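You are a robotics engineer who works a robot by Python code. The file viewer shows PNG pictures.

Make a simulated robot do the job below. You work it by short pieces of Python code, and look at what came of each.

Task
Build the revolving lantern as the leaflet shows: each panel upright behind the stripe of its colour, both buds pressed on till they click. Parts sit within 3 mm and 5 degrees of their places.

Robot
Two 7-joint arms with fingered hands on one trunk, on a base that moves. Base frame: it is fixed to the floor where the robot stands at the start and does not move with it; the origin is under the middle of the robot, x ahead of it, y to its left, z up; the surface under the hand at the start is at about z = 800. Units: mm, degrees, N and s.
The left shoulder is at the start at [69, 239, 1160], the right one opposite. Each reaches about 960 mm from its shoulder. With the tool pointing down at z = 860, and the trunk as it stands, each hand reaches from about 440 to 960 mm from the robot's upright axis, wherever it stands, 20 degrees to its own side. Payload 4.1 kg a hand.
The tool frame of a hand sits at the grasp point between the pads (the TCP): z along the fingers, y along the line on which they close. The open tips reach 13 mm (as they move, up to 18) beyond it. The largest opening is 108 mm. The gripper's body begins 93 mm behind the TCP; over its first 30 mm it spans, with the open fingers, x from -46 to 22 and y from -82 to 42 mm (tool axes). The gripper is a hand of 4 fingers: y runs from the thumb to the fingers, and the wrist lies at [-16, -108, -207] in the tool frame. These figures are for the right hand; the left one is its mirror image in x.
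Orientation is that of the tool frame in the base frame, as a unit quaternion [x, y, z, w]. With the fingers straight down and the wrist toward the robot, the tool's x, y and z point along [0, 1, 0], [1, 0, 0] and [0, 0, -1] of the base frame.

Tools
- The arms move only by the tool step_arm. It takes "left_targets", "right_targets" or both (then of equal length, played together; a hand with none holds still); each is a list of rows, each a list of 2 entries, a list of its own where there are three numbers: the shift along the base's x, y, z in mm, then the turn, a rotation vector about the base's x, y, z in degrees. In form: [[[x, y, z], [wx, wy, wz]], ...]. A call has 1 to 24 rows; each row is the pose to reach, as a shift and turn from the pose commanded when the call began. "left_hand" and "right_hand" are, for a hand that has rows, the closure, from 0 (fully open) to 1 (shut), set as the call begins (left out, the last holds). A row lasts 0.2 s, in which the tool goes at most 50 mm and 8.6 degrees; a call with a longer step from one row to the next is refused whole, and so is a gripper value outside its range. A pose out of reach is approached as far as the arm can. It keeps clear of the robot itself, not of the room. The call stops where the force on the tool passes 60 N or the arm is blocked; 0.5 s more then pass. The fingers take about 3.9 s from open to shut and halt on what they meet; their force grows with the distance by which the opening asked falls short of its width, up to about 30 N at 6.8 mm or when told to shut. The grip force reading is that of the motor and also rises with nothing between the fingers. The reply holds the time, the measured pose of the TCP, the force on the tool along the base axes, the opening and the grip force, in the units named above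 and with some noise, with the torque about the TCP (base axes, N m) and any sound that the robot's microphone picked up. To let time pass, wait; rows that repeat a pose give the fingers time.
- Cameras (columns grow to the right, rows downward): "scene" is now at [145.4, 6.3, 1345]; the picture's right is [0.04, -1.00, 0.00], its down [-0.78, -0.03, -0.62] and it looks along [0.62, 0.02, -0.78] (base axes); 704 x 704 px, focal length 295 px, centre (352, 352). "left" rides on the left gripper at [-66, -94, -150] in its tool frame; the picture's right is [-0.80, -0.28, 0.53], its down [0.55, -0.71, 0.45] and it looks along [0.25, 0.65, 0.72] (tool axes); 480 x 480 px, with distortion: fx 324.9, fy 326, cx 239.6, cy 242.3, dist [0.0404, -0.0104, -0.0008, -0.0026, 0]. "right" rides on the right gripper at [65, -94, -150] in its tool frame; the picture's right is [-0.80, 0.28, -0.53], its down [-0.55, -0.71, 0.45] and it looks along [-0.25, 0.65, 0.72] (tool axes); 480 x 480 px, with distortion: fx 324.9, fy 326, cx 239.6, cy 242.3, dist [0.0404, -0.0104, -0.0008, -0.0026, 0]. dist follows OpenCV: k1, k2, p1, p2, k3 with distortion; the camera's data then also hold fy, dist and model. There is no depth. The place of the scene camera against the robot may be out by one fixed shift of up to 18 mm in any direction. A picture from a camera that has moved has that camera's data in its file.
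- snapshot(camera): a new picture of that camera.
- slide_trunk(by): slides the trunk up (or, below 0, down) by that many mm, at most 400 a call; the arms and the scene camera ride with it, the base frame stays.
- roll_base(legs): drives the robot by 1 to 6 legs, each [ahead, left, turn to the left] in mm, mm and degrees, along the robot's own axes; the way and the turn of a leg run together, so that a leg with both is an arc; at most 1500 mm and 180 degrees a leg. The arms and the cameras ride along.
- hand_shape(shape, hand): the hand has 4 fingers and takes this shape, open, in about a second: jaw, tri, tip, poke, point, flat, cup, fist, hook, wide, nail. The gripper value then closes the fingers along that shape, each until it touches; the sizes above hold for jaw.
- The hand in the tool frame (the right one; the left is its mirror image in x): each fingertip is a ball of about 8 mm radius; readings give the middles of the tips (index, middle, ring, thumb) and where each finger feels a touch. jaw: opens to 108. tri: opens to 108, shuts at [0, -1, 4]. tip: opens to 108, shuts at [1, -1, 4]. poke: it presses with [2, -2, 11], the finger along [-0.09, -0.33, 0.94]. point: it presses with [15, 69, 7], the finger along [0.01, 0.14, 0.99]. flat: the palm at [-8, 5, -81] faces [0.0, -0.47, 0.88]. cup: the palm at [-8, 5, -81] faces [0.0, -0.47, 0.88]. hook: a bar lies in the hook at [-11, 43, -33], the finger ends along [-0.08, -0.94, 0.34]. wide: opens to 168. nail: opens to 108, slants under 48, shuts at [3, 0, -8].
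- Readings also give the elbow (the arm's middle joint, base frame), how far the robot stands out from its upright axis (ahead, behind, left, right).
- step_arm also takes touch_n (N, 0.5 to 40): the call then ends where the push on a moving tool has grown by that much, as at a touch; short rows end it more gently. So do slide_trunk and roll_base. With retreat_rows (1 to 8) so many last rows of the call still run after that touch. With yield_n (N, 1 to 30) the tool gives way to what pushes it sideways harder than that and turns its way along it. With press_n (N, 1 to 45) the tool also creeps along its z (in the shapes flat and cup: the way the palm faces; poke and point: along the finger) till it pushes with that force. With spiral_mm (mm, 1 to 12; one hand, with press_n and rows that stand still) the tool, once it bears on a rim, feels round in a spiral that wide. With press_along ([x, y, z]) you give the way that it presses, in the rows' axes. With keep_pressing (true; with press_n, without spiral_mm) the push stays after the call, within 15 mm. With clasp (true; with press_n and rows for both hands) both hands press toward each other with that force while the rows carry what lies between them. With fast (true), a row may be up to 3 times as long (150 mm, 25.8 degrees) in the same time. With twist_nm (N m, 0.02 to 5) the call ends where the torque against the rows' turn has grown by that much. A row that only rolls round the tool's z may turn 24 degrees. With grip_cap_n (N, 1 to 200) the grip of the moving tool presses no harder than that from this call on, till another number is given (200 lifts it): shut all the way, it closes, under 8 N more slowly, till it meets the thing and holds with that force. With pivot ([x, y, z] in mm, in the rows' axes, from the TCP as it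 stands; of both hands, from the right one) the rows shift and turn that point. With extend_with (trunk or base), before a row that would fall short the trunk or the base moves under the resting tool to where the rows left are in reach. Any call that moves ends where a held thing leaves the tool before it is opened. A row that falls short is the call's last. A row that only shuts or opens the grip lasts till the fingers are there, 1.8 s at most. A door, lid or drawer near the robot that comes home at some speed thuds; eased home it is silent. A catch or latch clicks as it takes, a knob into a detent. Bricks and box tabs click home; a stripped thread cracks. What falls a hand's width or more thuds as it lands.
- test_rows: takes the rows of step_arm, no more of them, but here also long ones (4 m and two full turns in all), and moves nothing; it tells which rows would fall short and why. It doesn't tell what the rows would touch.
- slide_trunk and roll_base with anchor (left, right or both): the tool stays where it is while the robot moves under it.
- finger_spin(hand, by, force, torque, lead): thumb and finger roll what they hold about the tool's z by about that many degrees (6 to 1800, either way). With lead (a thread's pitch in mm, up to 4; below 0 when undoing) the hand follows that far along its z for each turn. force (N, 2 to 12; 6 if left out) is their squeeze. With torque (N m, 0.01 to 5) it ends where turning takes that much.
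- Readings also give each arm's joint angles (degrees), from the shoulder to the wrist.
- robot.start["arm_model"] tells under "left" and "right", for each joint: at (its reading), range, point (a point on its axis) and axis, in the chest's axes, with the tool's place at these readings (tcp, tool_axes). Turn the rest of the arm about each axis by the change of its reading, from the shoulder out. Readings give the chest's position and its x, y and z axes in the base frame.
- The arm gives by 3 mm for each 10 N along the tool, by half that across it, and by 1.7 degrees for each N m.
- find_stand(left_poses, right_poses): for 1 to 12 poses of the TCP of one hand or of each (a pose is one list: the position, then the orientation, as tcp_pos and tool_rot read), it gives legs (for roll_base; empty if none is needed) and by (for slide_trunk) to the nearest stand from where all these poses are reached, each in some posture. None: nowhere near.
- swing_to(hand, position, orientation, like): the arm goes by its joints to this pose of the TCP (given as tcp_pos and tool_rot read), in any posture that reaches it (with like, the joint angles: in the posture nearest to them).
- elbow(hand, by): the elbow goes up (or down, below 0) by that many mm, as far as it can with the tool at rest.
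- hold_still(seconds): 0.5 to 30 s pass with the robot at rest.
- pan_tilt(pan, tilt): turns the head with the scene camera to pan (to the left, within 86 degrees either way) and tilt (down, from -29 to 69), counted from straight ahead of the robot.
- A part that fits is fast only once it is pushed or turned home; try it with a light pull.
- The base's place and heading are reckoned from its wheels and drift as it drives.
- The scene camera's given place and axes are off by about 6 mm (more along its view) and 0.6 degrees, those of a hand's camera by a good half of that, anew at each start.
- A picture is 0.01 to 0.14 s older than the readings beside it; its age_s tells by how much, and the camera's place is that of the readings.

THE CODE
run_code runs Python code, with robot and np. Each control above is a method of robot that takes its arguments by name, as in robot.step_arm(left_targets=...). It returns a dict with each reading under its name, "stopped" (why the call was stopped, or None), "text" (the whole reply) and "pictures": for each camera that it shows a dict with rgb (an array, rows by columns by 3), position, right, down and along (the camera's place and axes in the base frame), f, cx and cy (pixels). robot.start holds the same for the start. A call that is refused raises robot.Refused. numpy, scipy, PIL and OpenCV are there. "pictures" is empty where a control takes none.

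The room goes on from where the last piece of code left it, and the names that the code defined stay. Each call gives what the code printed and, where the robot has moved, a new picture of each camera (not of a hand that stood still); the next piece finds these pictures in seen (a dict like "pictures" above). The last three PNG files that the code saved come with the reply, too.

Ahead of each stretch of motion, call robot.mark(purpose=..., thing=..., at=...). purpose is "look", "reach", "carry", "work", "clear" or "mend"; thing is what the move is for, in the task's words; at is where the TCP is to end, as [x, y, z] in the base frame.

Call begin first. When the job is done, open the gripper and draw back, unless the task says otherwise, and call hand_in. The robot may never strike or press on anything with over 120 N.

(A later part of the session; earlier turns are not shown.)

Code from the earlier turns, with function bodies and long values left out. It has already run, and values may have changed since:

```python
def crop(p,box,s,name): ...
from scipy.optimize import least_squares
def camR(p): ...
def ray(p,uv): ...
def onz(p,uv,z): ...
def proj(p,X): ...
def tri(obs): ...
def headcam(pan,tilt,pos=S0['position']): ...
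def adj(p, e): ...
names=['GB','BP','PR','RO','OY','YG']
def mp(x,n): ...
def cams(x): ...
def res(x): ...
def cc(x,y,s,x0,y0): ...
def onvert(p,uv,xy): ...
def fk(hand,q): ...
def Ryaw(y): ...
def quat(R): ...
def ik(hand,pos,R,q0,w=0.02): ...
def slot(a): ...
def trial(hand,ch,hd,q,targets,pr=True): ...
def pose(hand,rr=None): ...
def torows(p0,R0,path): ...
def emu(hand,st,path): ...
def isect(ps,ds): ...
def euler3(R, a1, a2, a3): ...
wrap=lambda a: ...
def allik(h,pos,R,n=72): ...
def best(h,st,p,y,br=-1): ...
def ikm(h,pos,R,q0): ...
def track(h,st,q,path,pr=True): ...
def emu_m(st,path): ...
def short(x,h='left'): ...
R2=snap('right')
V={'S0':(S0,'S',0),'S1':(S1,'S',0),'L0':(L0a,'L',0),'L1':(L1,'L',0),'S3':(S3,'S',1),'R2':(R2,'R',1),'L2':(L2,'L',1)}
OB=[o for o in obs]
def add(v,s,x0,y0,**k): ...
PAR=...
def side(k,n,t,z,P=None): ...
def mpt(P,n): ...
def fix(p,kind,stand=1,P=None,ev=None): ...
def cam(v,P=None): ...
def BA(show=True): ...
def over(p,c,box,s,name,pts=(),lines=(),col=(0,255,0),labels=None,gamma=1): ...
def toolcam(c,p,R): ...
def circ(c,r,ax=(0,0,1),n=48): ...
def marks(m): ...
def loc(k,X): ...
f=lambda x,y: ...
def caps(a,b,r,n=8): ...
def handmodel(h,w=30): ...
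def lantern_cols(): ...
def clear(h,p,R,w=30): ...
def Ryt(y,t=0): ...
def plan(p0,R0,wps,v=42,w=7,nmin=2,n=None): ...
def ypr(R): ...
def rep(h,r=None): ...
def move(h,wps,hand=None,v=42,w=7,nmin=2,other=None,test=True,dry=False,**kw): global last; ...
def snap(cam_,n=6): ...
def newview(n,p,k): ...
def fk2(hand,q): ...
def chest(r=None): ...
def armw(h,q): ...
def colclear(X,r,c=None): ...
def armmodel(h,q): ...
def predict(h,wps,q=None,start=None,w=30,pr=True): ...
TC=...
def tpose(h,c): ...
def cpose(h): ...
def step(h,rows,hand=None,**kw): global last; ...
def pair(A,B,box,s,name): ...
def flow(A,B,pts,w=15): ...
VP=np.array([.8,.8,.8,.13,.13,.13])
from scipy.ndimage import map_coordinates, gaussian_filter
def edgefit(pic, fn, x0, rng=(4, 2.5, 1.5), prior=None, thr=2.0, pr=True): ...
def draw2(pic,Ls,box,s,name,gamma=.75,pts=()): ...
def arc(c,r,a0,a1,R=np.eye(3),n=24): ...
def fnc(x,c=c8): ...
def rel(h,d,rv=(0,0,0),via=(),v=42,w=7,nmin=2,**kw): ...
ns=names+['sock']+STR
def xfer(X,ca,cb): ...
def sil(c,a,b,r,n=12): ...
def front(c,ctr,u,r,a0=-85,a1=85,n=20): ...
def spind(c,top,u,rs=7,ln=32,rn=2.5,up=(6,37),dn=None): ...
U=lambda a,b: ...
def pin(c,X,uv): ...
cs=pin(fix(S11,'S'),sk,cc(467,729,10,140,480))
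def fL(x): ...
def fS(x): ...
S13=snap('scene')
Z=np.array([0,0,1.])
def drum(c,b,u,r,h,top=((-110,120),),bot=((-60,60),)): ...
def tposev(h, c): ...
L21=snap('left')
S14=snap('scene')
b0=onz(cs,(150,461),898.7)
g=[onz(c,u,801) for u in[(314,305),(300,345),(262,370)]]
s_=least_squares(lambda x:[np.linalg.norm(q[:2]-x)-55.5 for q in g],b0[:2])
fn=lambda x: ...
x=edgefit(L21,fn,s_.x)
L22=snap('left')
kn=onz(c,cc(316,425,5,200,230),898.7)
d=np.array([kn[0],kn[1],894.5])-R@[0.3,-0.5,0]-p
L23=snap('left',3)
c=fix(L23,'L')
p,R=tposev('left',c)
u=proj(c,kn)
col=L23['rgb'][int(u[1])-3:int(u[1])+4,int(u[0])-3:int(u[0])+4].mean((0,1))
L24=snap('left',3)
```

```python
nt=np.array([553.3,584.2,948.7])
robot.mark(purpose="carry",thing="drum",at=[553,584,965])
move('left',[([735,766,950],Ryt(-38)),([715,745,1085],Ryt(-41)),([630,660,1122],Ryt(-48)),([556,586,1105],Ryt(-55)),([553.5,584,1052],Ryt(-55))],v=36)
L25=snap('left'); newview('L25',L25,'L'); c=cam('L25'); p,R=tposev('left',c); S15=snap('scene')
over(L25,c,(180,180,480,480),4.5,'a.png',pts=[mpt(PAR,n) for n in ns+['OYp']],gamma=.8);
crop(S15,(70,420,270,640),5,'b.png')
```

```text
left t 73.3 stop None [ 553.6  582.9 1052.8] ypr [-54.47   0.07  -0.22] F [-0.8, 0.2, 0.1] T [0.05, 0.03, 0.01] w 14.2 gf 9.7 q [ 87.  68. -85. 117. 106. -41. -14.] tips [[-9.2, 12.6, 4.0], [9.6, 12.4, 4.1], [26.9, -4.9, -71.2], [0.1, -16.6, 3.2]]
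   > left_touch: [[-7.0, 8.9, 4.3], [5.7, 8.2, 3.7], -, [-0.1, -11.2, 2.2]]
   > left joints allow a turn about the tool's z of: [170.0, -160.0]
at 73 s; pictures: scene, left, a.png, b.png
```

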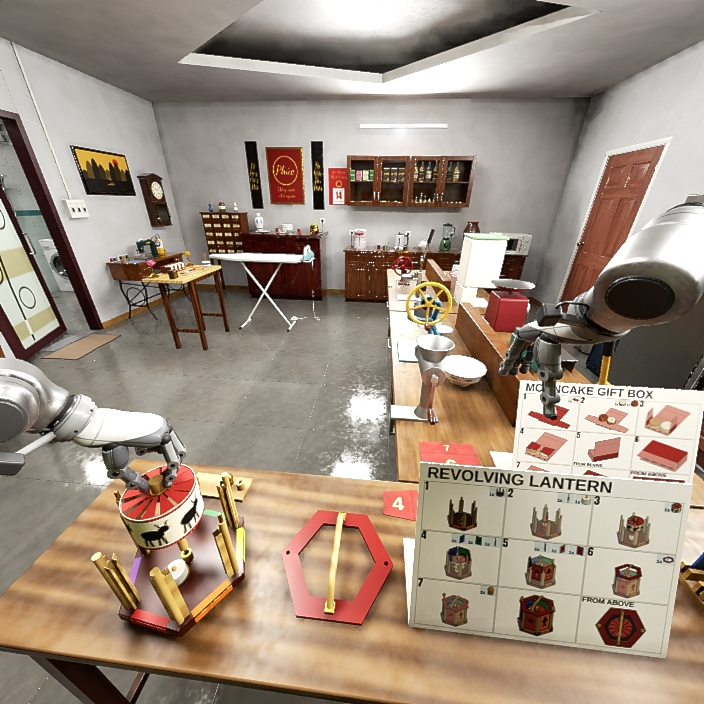

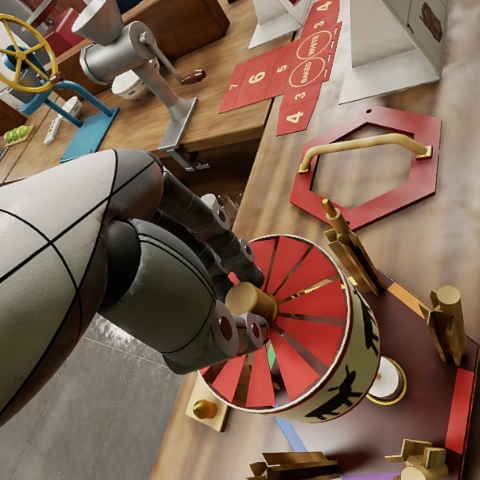

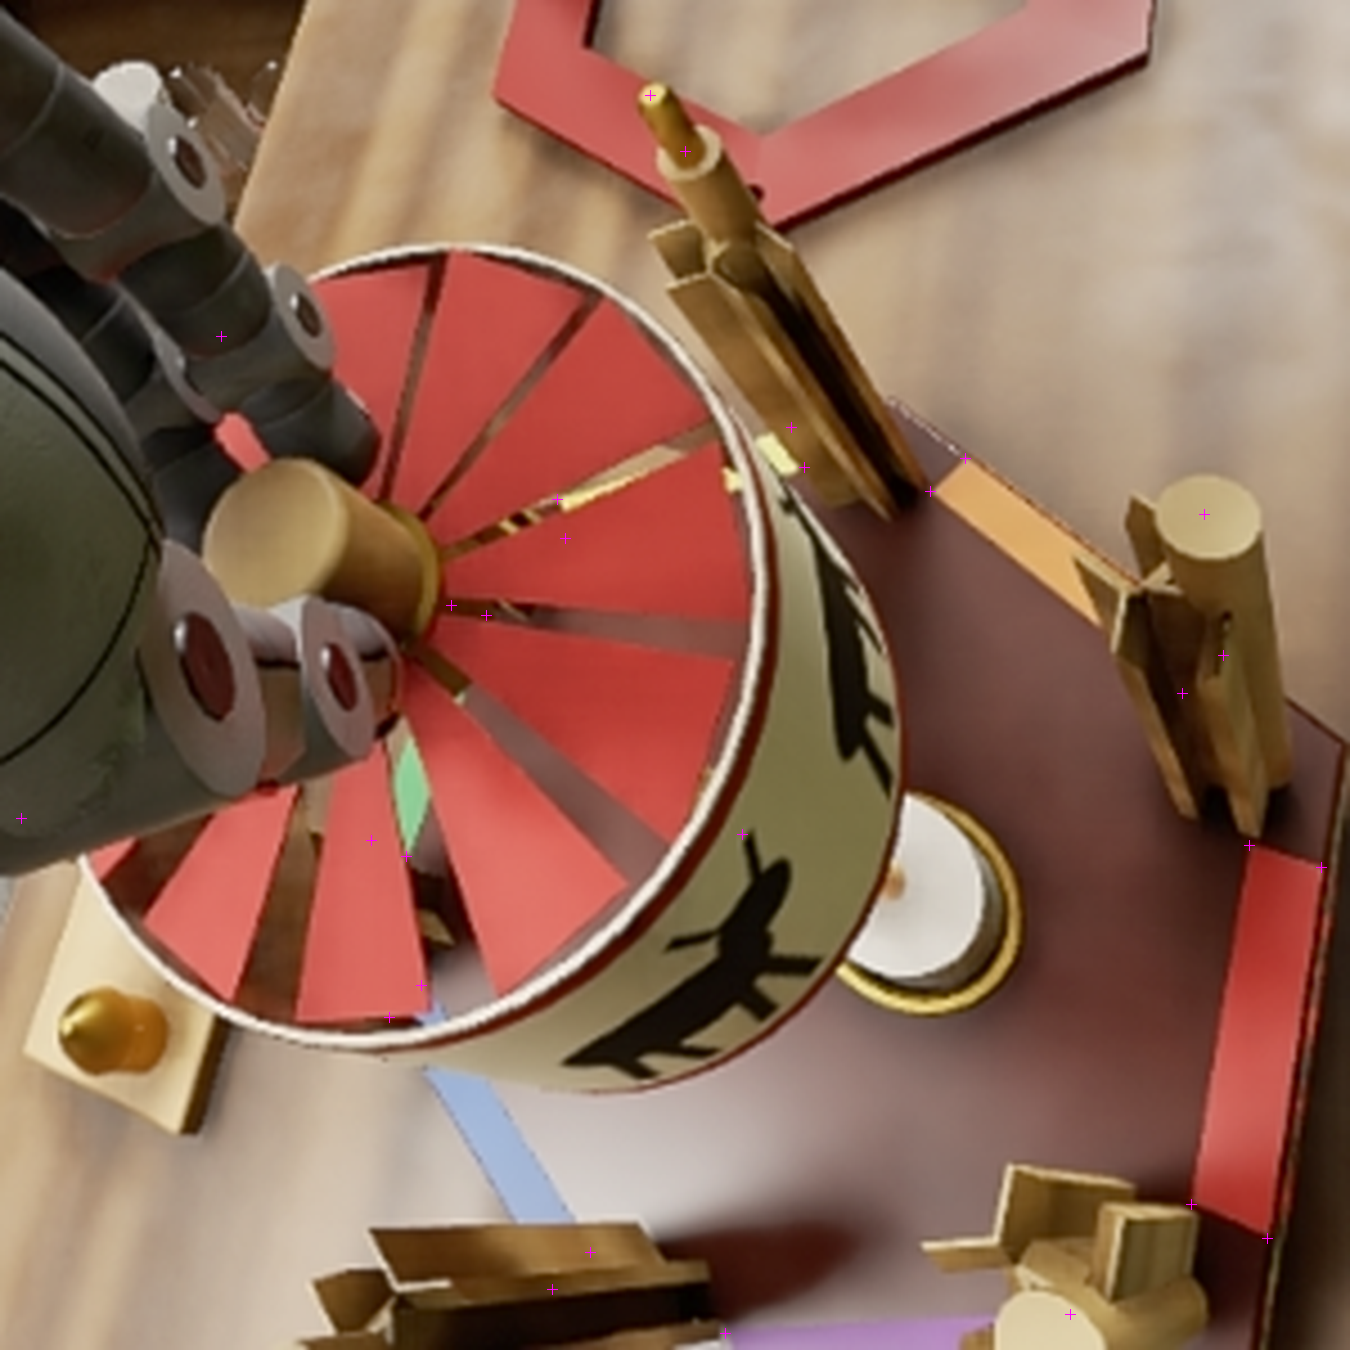

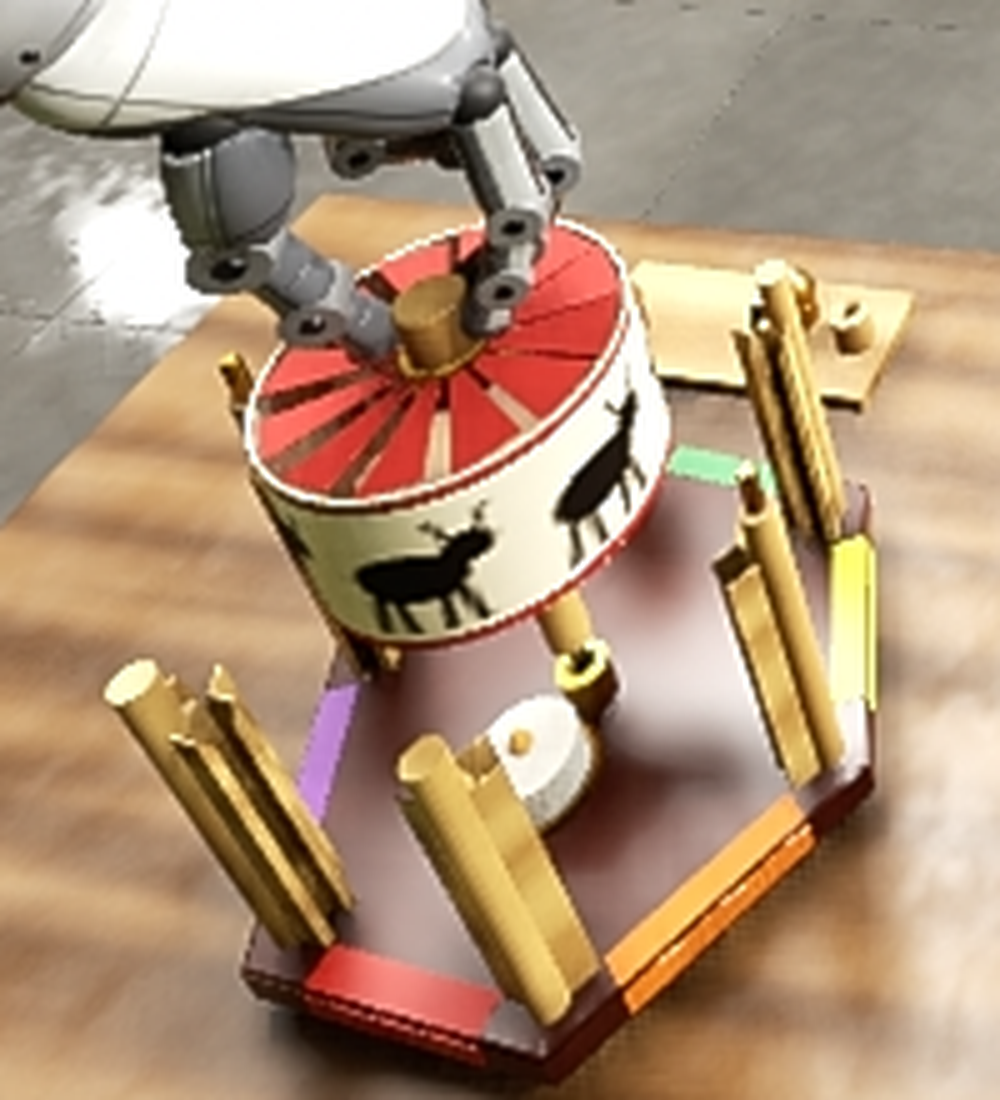

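```python
def locate(v):
    oo=[o for o in OB if o[0]==v and mpt(PAR,o[1]) is not None]; X=[mpt(PAR,o[1]) for o in oo]; UV=np.array([o[2] for o in oo])
    s=least_squares(lambda e:np.r_[((proj(fix(*V[v],ev=e),X)-UV)/.3).ravel(),e/VP],np.zeros(6)); PAR['v_'+v]=s.x
    print(v,'e',s.x,'rms %.2f'%(s.fun[:-6].std()*.3)); return cam(v)
add('L25',4.5,180,180,RO=(1208,517),OYp=(654,96),OY=(689,153),sOop=(968,458),sOip=(933,491),sRip=(1250,846),sRop=(1324,868),sRim=(1192,1206),sRom=(1269,1239))
c=locate('L25'); p,R=tposev('left',c)
def ridgefit(pic,fn,x0,rng=(4,2.5),prior=None):
    im=gaussian_filter(pic['rgb'][...,2].astype(float),.7); x=np.array(x0,float)
    for rg in rng:
        Ls=fn(x); U_=np.concatenate(Ls); T=np.concatenate([np.gradient(L,axis=0) for L in Ls]); N=np.c_[-T[:,1],T[:,0]]; N/=np.linalg.norm(N,axis=1)[:,None]
        d=np.arange(-rg,rg+.01,.05); Q=U_[:,None]+d[None,:,None]*N[:,None]-.5; Sm=map_coordinates(im,[Q[...,1],Q[...,0]],order=3,mode='nearest'); j=Sm.argmax(1); ok=(j>0)&(j<len(d)-1); E=U_+d[j][:,None]*N
        s=least_squares(lambda x:np.r_[((np.concatenate(fn(x))-E)*N).sum(1)*ok/.3,prior(x) if prior else []],x,loss='soft_l1',x_scale='jac'); x=s.x
    print('ridge',x,'+-',np.sqrt(np.diag(np.linalg.pinv(s.jac.T@s.jac))),ok.sum(),'/',len(ok),'rms %.2f'%(s.fun.std()*.3)); return x
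c23=fix(L23,'L')
x23=ridgefit(L23,lambda x:[front(c23,np.array([x[0],x[1],875.5]),U(x[2],x[3]),x[4],-95,135,80)],[*kn[:2],0,0,54.6]); rr=x23[4]
fn=lambda x:[front(c,x[:3],U(x[3],x[4]),rr,-95,135,80)]
xd=ridgefit(L25,fn,[*xfer([*x23[:2],875.5],c23,c),0,0]); print(p,onz(c,cc(274,540,4.5,180,180),xd[2]+23.2),nt); c25=c
draw2(L25,fn(xd)+[front(c,xd[:3]-74.5*U(xd[3]-x23[2],xd[4]-x23[3]),Z,55.5,-70,70)],(180,210,400,440),5,'a.png')
```

```text
L25 e [-0.38 -0.36 -0.02 -0.08 -0.03 -0.07] rms 0.14
ridge [733.67 767.69  -0.17  -0.19  54.15] +- [0.07 0.03 0.19 0.14 0.04] 80 / 80 rms 0.11
ridge [ 551.97  584.33 1033.7     0.08   -0.79] +- [0.06 0.03 0.11 0.2  0.12] 80 / 80 rms 0.11
[ 552.67  583.78 1051.6 ] [ 551.3   584.59 1056.9 ] [553.3 584.2 948.7]
at 73 s; pictures: a.png
```

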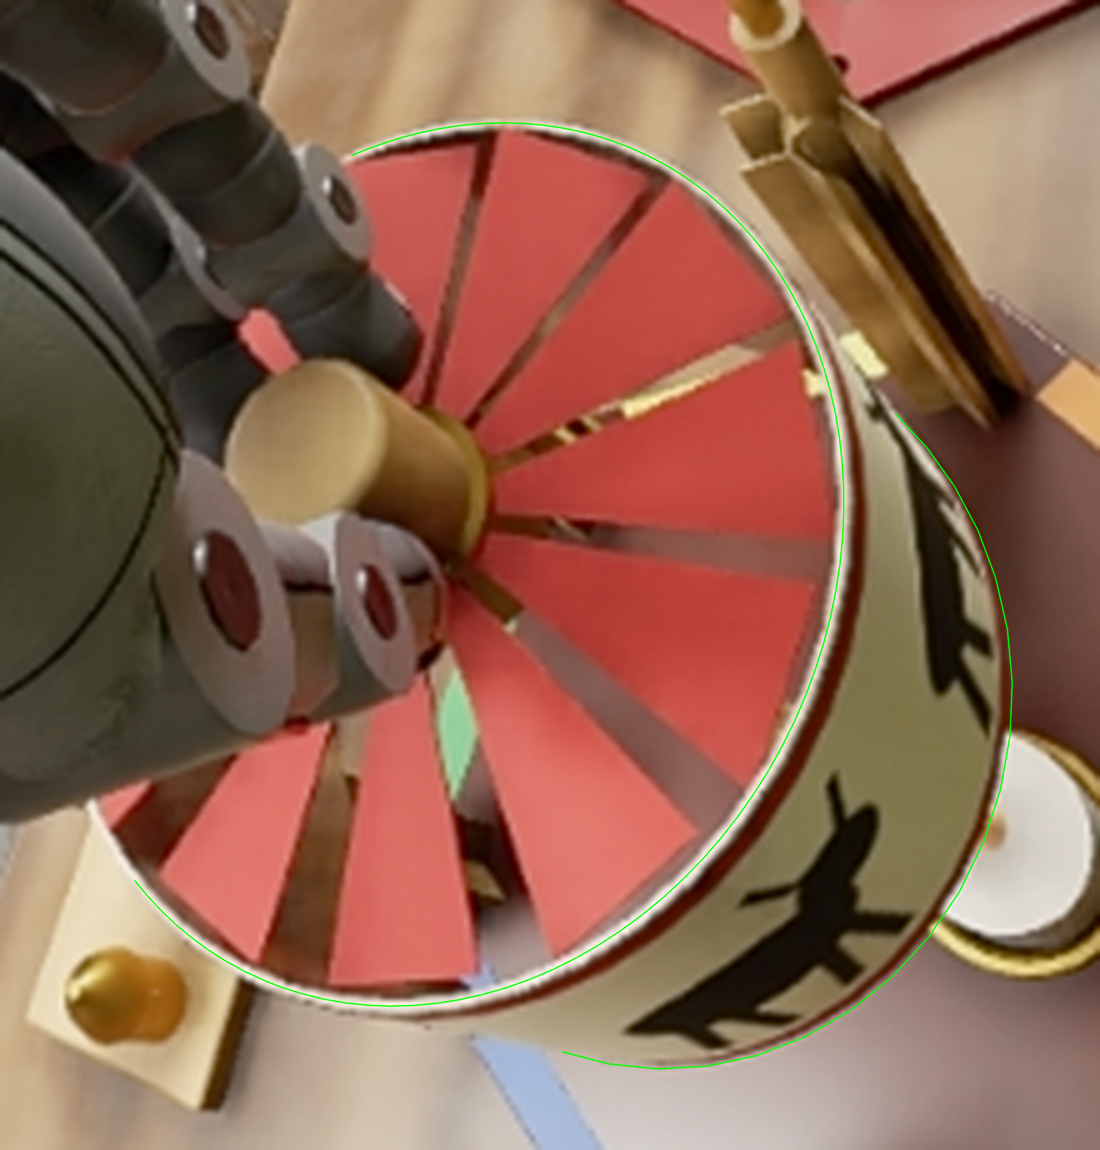

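```python
rel('left',[1.4,-.3,-48],via=[([1.4,-.3,-20],[0,0,0])],v=18)
L26=snap('left'); newview('L26',L26,'L'); c=cam('L26')
over(L26,c,(250,130,480,480),4,'a.png',pts=[mpt(PAR,n) for n in ns+['OYp']],gamma=.8);
```

```text
left t 74.8 stop None [ 555.4  584.3 1005.2] ypr [-54.47  -0.25   0.04] F [0.1, 0.8, -0.7] T [-0.01, 0.03, -0.02] w 14.7 gf 10.0 q [ 84.  67. -88. 116. 101. -37. -14.] tips [[-9.2, 12.6, 4.0], [9.6, 12.4, 4.1], [26.9, -4.9, -71.2], [0.1, -16.6, 3.2]]
   > left_touch: [[-5.6, 9.1, 3.9], [6.0, 7.9, 3.9], -, [0.1, -10.7, 2.9]]
   > left joints allow a turn about the tool's z of: [170.0, -160.0]
at 75 s; pictures: scene, left, a.png
```

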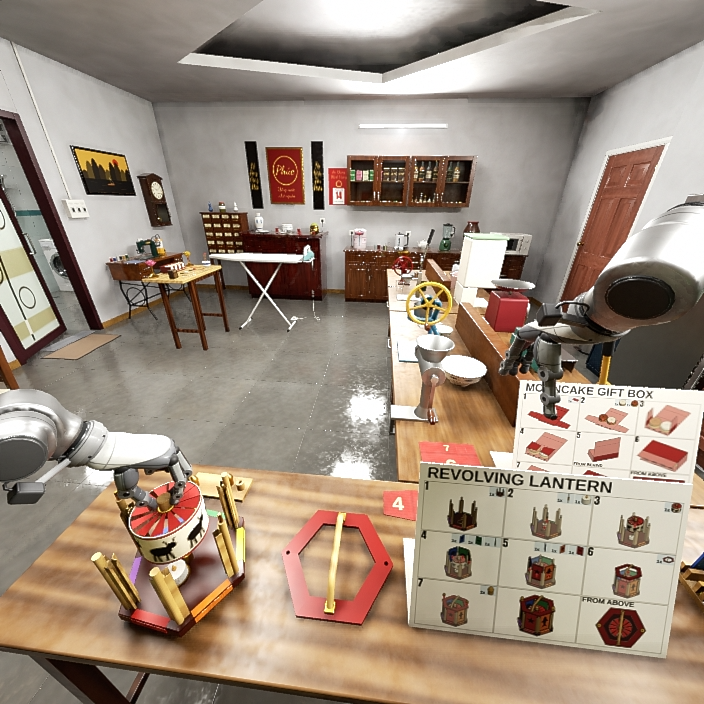

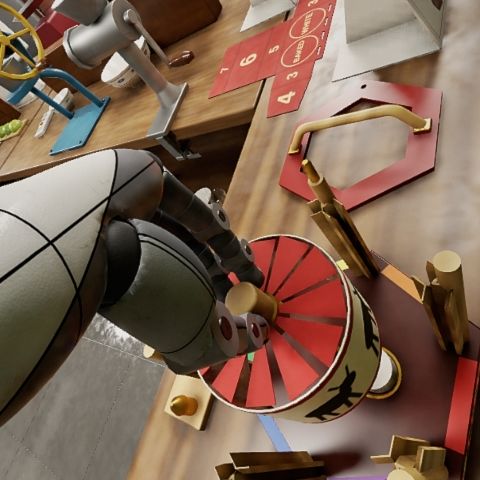

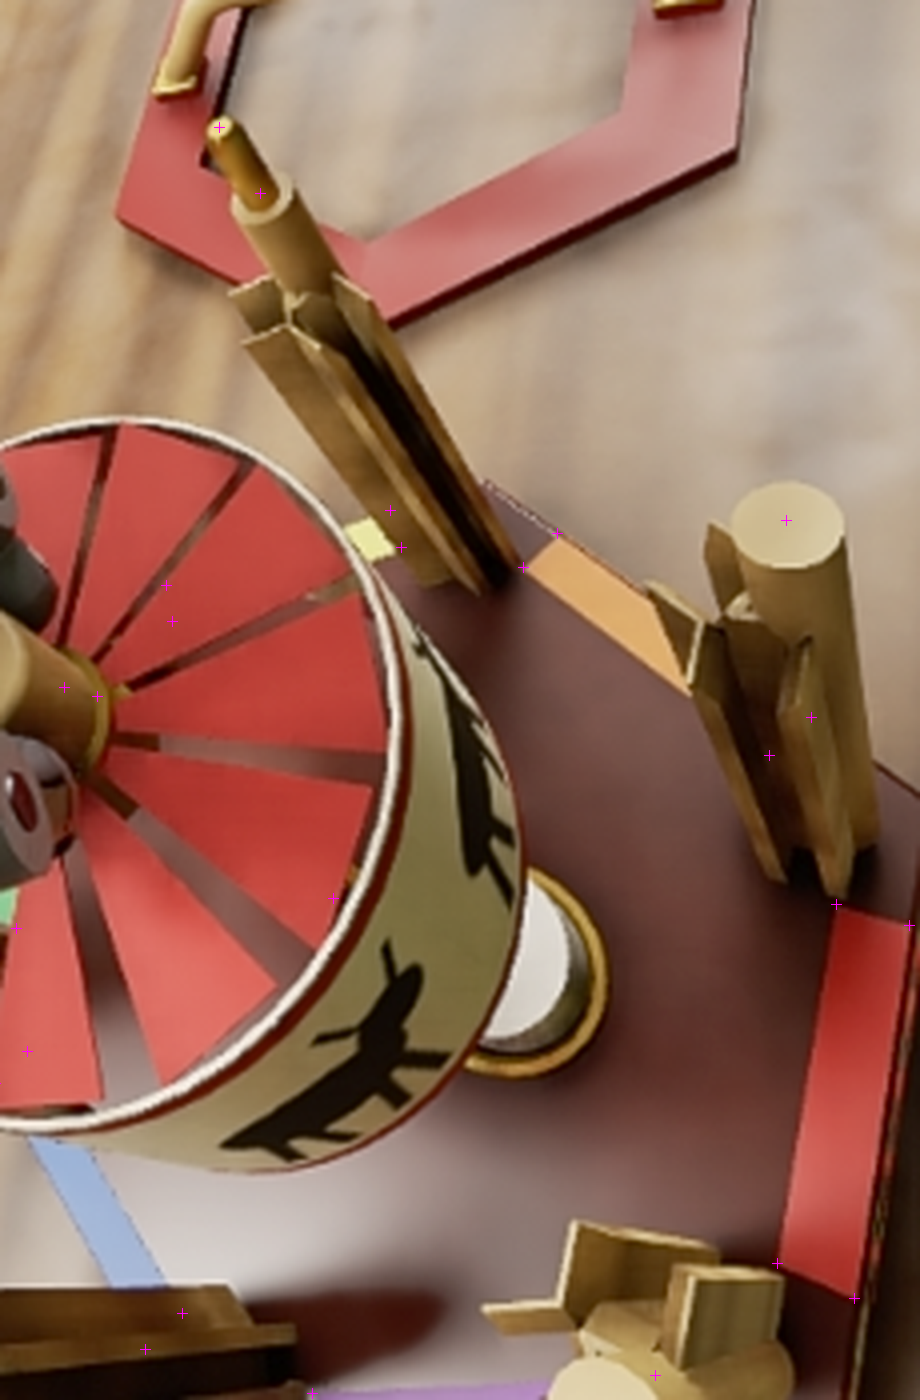

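```python
add('L26',4,250,130,RO=(788,524),OYp=(221,128),OY=(263,196),sOop=(559,537),sOip=(525,570),sRip=(837,906),sRop=(911,927),sRim=(778,1267),sRom=(855,1301))
c=locate('L26')
xd=ridgefit(L26,lambda x:[front(c,x[:3],U(x[3],x[4]),rr,-95,135,80)],[*xfer(xd[:3],c25,c),0,0])
hub=xd[:3]-15*U(xd[3],xd[4]); d=np.array([553.5,584.2])-hub[:2]; print(d); assert np.linalg.norm(d)<2
step('left',[[d[0],d[1],-z] for z in np.arange(2.5,52,2.25)],touch_n=2.5)
L27=snap('left'); c=fix(L27,'L'); S16=snap('scene',3)
xd=ridgefit(L27,lambda x:[front(c,x[:3],U(x[3],x[4]),rr,-95,135,80)],[*xfer(xd[:3],cam('L26'),c),0,0])
crop(S16,(70,420,270,640),5,'b.png')
```

```text
L26 e [-0.22 -0.21 -0.15  0.02 -0.02 -0.08] rms 0.18
ridge [554.02 585.81 986.91  -0.1   -0.91] +- [0.06 0.03 0.11 0.19 0.12] 80 / 80 rms 0.10
[-0.55 -1.85]
left t 79.3 stop stopped in row 20 (left hand): the force on the tool changed by as much as was asked; the commanded pose now lies on the row's line, as far along as the tool got [555.5 581.  963.8] ypr [-54.47  -0.22  -0.07] F [0.1, 0.4, 1.1] T [-0.02, 0.0, 0.02] w 15.1 gf 11.6 q [ 80.  65. -90. 116.  96. -34. -13.] tips [[-9.0, 13.1, 3.9], [9.8, 10.7, 3.1], [26.9, -4.9, -71.2], [-0.6, -17.7, 2.9]]
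   > left_touch: [[-5.8, 8.9, 3.5], [5.8, 7.6, 3.3], -, [0.0, -12.1, 3.1]]
   > left joints allow a turn about the tool's z of: [170.0, -160.0]
   > stopped in row 20 (left hand): the force on the tool changed by as much as was asked; the commanded pose now lies on the row's line, as far along as the tool got
ridge [552.66 584.59 946.22   0.15  -0.2 ] +- [0.06 0.04 0.11 0.2  0.12] 79 / 80 rms 0.10
at 79 s; pictures: scene, left, b.png
```

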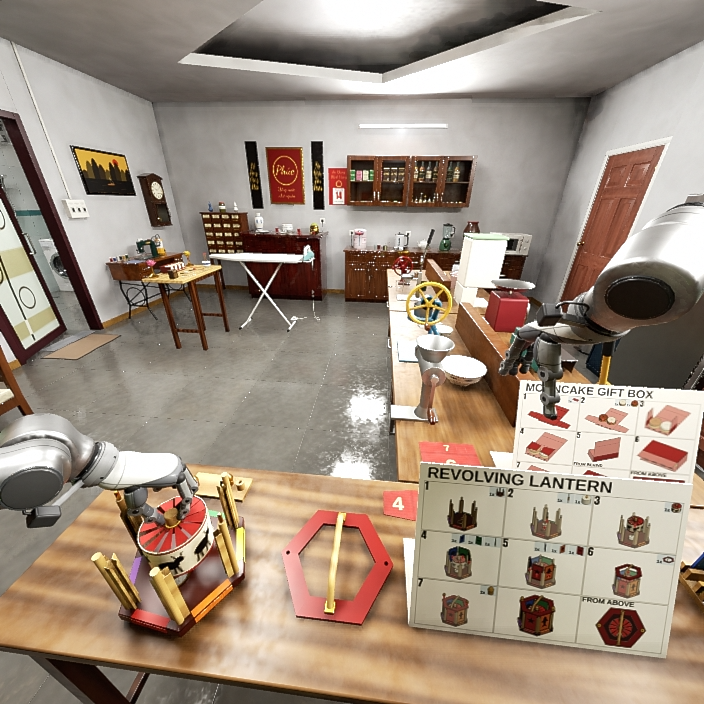

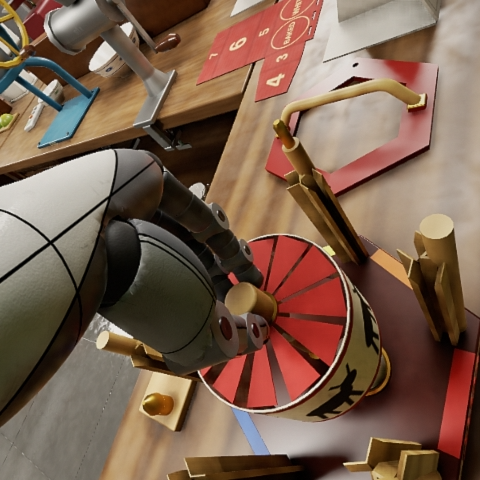

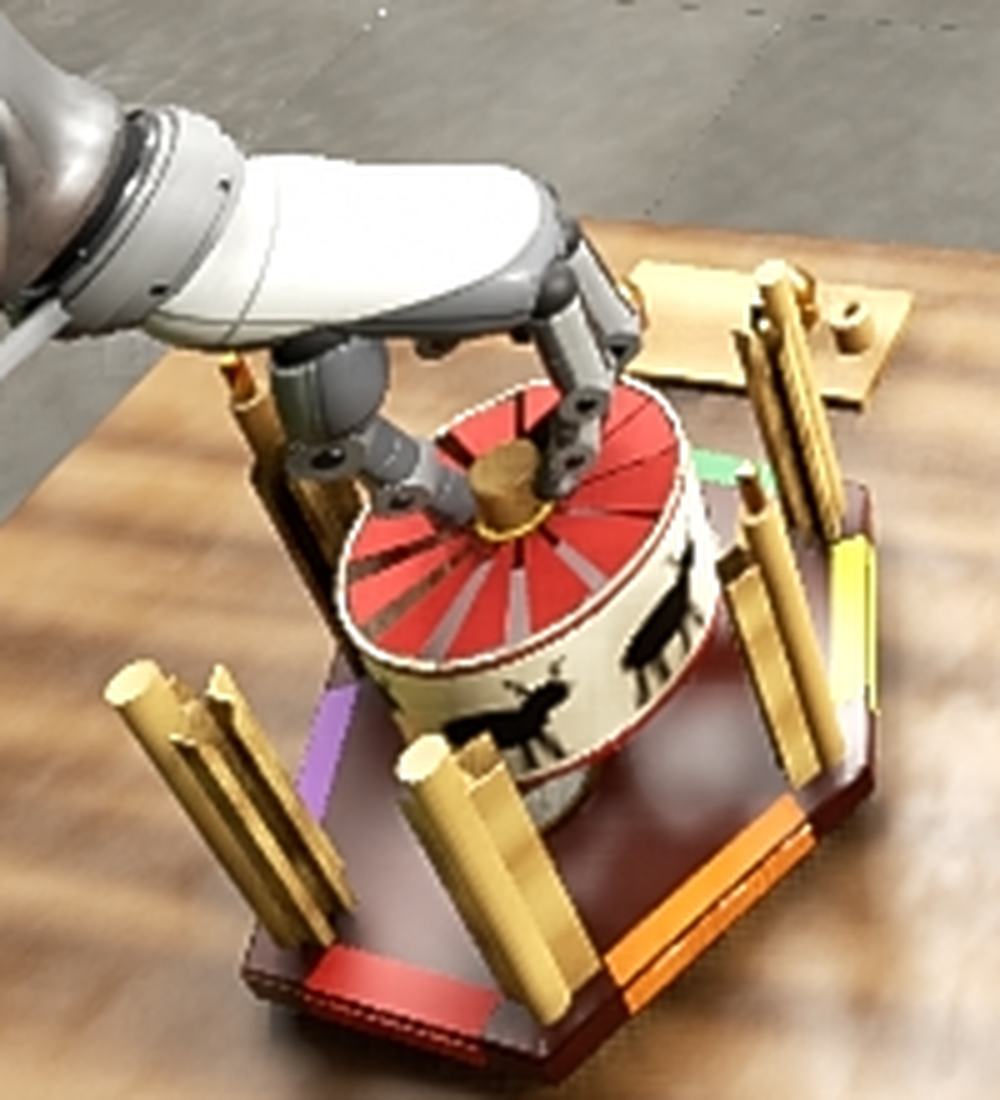

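```python
def handcam(h,p,R):
    q=dict(L25 if h=='left' else R2); q['position']=np.array(p)+R@TC[h][0]; q['right'],q['down'],q['along']=TC[h][1]@R.T; return q
top=[mpt(PAR,n) for n in names]
for y in(-45,-55,-65): print(y,np.round(proj(handcam('left',[570,815,1040],Ryt(y)),top)).tolist())
robot.mark(purpose="clear",thing="drum",at=[570,815,1040])
step('left',[[0,0,0]],hand=0.55)
last=robot.slide_trunk(by=165); rep('left'); rep('right')
L28=snap('left'); c=fix(L28,'L')
over(L28,c,(280,220,480,480),4,'a.png',pts=[mpt(PAR,n) for n in ns+['OYp']]+[[553.6,584.2,969.4]],lines=[circ([553.6,584.2,946],54.2)],gamma=.8);
predict('left',[([570,815,1040],Ryt(-58))])
```

```text
-45 [[284.0, 128.0], [340.0, 181.0], [500.0, 132.0], [554.0, 12.0], [440.0, -9.0], [328.0, 50.0]]
-55 [[253.0, 144.0], [315.0, 184.0], [449.0, 121.0], [473.0, 19.0], [374.0, 13.0], [283.0, 72.0]]
-65 [[225.0, 162.0], [291.0, 189.0], [403.0, 118.0], [407.0, 32.0], [319.0, 37.0], [244.0, 95.0]]
left t 80.9 stop None [555.4 581.  963.8] ypr [-54.47  -0.25   0.04] F [-1.0, 0.3, 0.8] T [-0.02, 0.0, 0.02] w 47.0 gf 0.1 q [ 80.  65. -90. 116.  96. -34. -13.] tips [[-8.7, 32.1, 4.3], [10.0, 30.5, 4.8], [27.5, -7.8, -60.2], [3.0, -32.9, 3.5]]
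   > left_mean force: [0.2, 0.13, 0.28]
   > right_mean force: [0.03, 0.03, 0.09]
   > left joints allow a turn about the tool's z of: [170.0, -160.0]
left t 83.4 stop None [ 555.3  580.7 1129. ] ypr [-54.47  -0.22  -0.07] F [0.6, 0.3, 0.1] T [0.04, -0.02, 0.02] w 47.1 gf 0.0 q [ 80.  64. -90. 116.  95. -34. -12.] tips [[-8.7, 32.1, 4.3], [10.0, 30.5, 4.8], [27.5, -7.8, -60.2], [3.0, -32.9, 3.5]]
right t 83.4 stop None [ 640.1  -22.5 1363.5] ypr [-0.    0.08 -0.08] F [0.3, -0.9, 0.0] T [-0.01, 0.02, -0.02] w 107.9 gf 0.0 q [  68.  116.  -54.  118.  -91.   68. -132.] tips [[9.5, 61.4, 4.2], [-9.7, 61.9, 3.6], [-28.1, 62.5, 0.0], [-6.8, -61.0, 1.4]]
  pred [ 570.  815. 1040.] [ 64.  60. -74.  69. 126. -58. -72.] elbow [ 217.  837. 1374.] arm 273 hand 63 leaflet 523
at 83 s; pictures: scene, right, left, a.png
```

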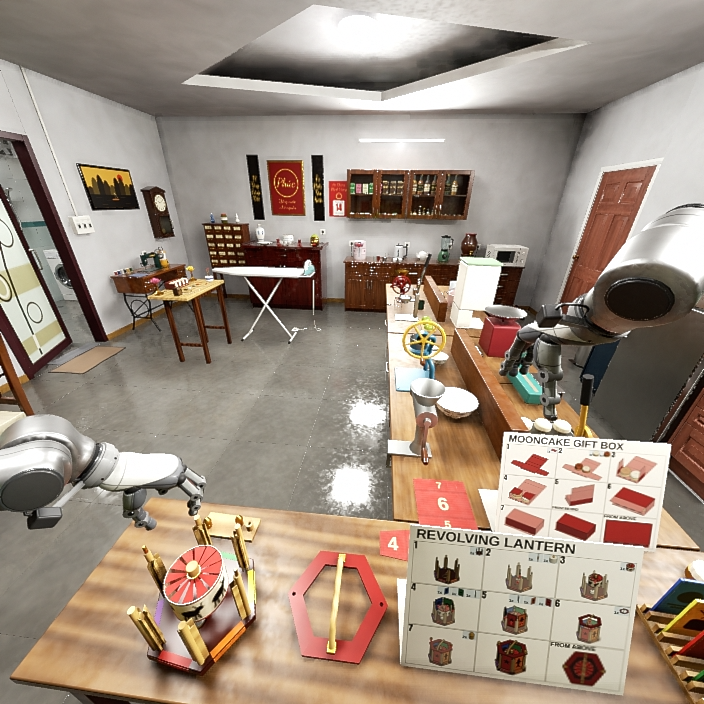

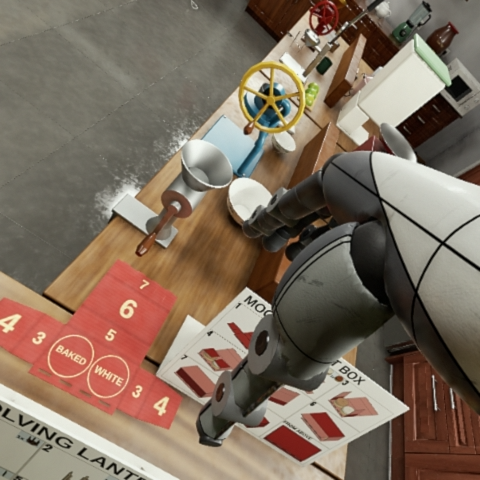

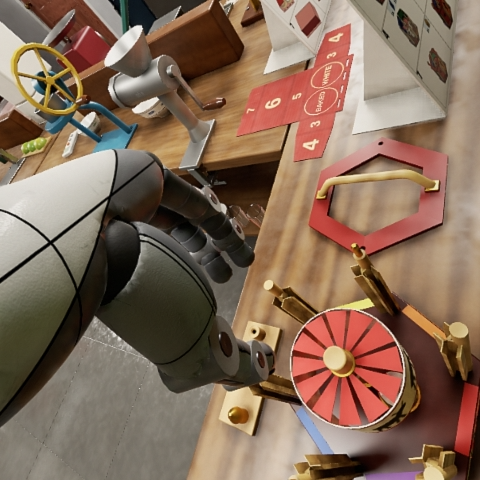

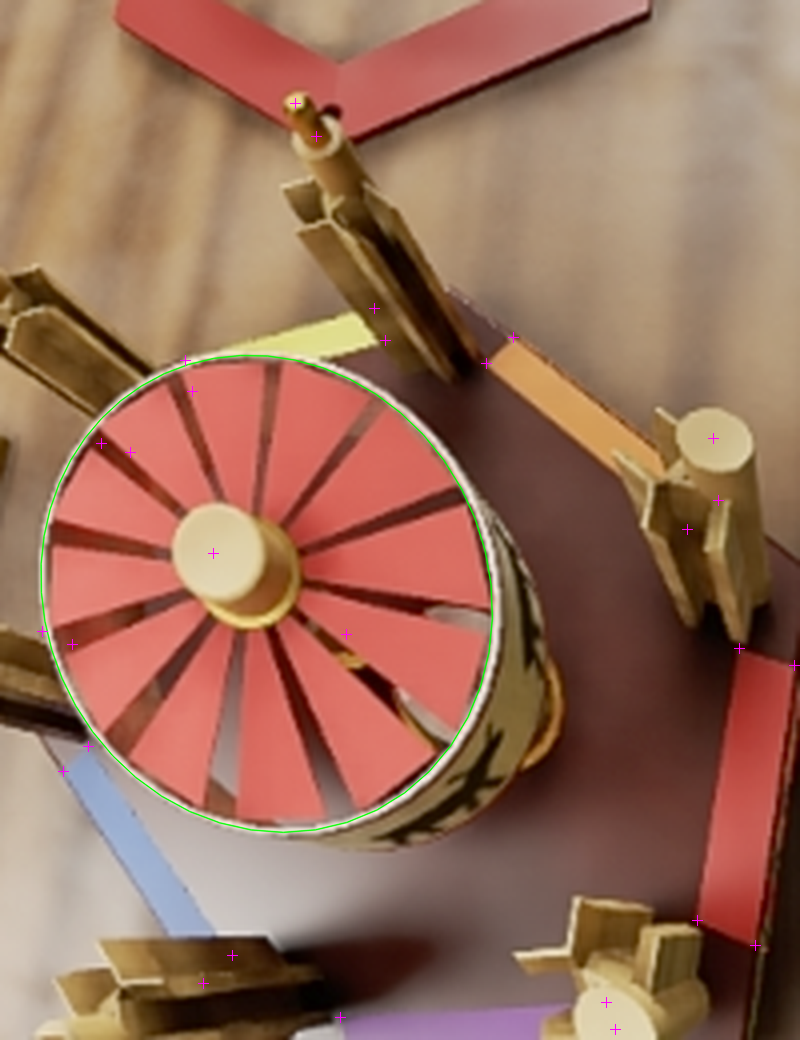

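```python
move('left',[([570,720,1115],Ryt(-57)),([575,820,1060],Ryt(-60))])
for pan,tilt in[(-18,45),(-18,55),(-22,50)]: print(pan,tilt,np.round(proj(headcam(pan,tilt,[190,255,1605]),[[554,700,990],[440,650,900],[393,-510,956],[578,-530,956],[370,-400,800]])).tolist())
robot.mark(purpose="look",thing="panel rack",at=[640,-22,1363])
last=robot.pan_tilt(pan=-37,tilt=45)
S17=snap('scene'); L29=snap('left'); newview('L29',L29,'L')
over(L29,cam('L29'),(200,0,480,280),5,'a.png',pts=[mpt(PAR,n) for n in ns+['OYp','BPp']],gamma=.8);
```

```text
left t 85.6 stop None [ 573.4  820.5 1059.3] ypr [-60.34  -0.08  -0.14] F [-0.4, -0.5, 0.8] T [-0.05, 0.01, -0.01] w 47.3 gf 0.1 q [ 65.  60. -72.  68. 126. -62. -73.] tips [[-8.7, 32.1, 4.3], [9.7, 32.1, 5.1], [27.5, -7.8, -60.2], [3.0, -32.9, 3.5]]
   > left joints allow a turn about the tool's z of: [40.0, -30.0]
-18 45 [[81.0, 498.0], [122.0, 564.0], [609.0, 412.0], [559.0, 361.0], [553.0, 460.0]]
-18 55 [[99.0, 438.0], [144.0, 494.0], [604.0, 360.0], [562.0, 309.0], [544.0, 405.0]]
-22 50 [[73.0, 486.0], [124.0, 545.0], [585.0, 372.0], [539.0, 325.0], [533.0, 419.0]]
at 87 s; pictures: scene, left, a.png
```

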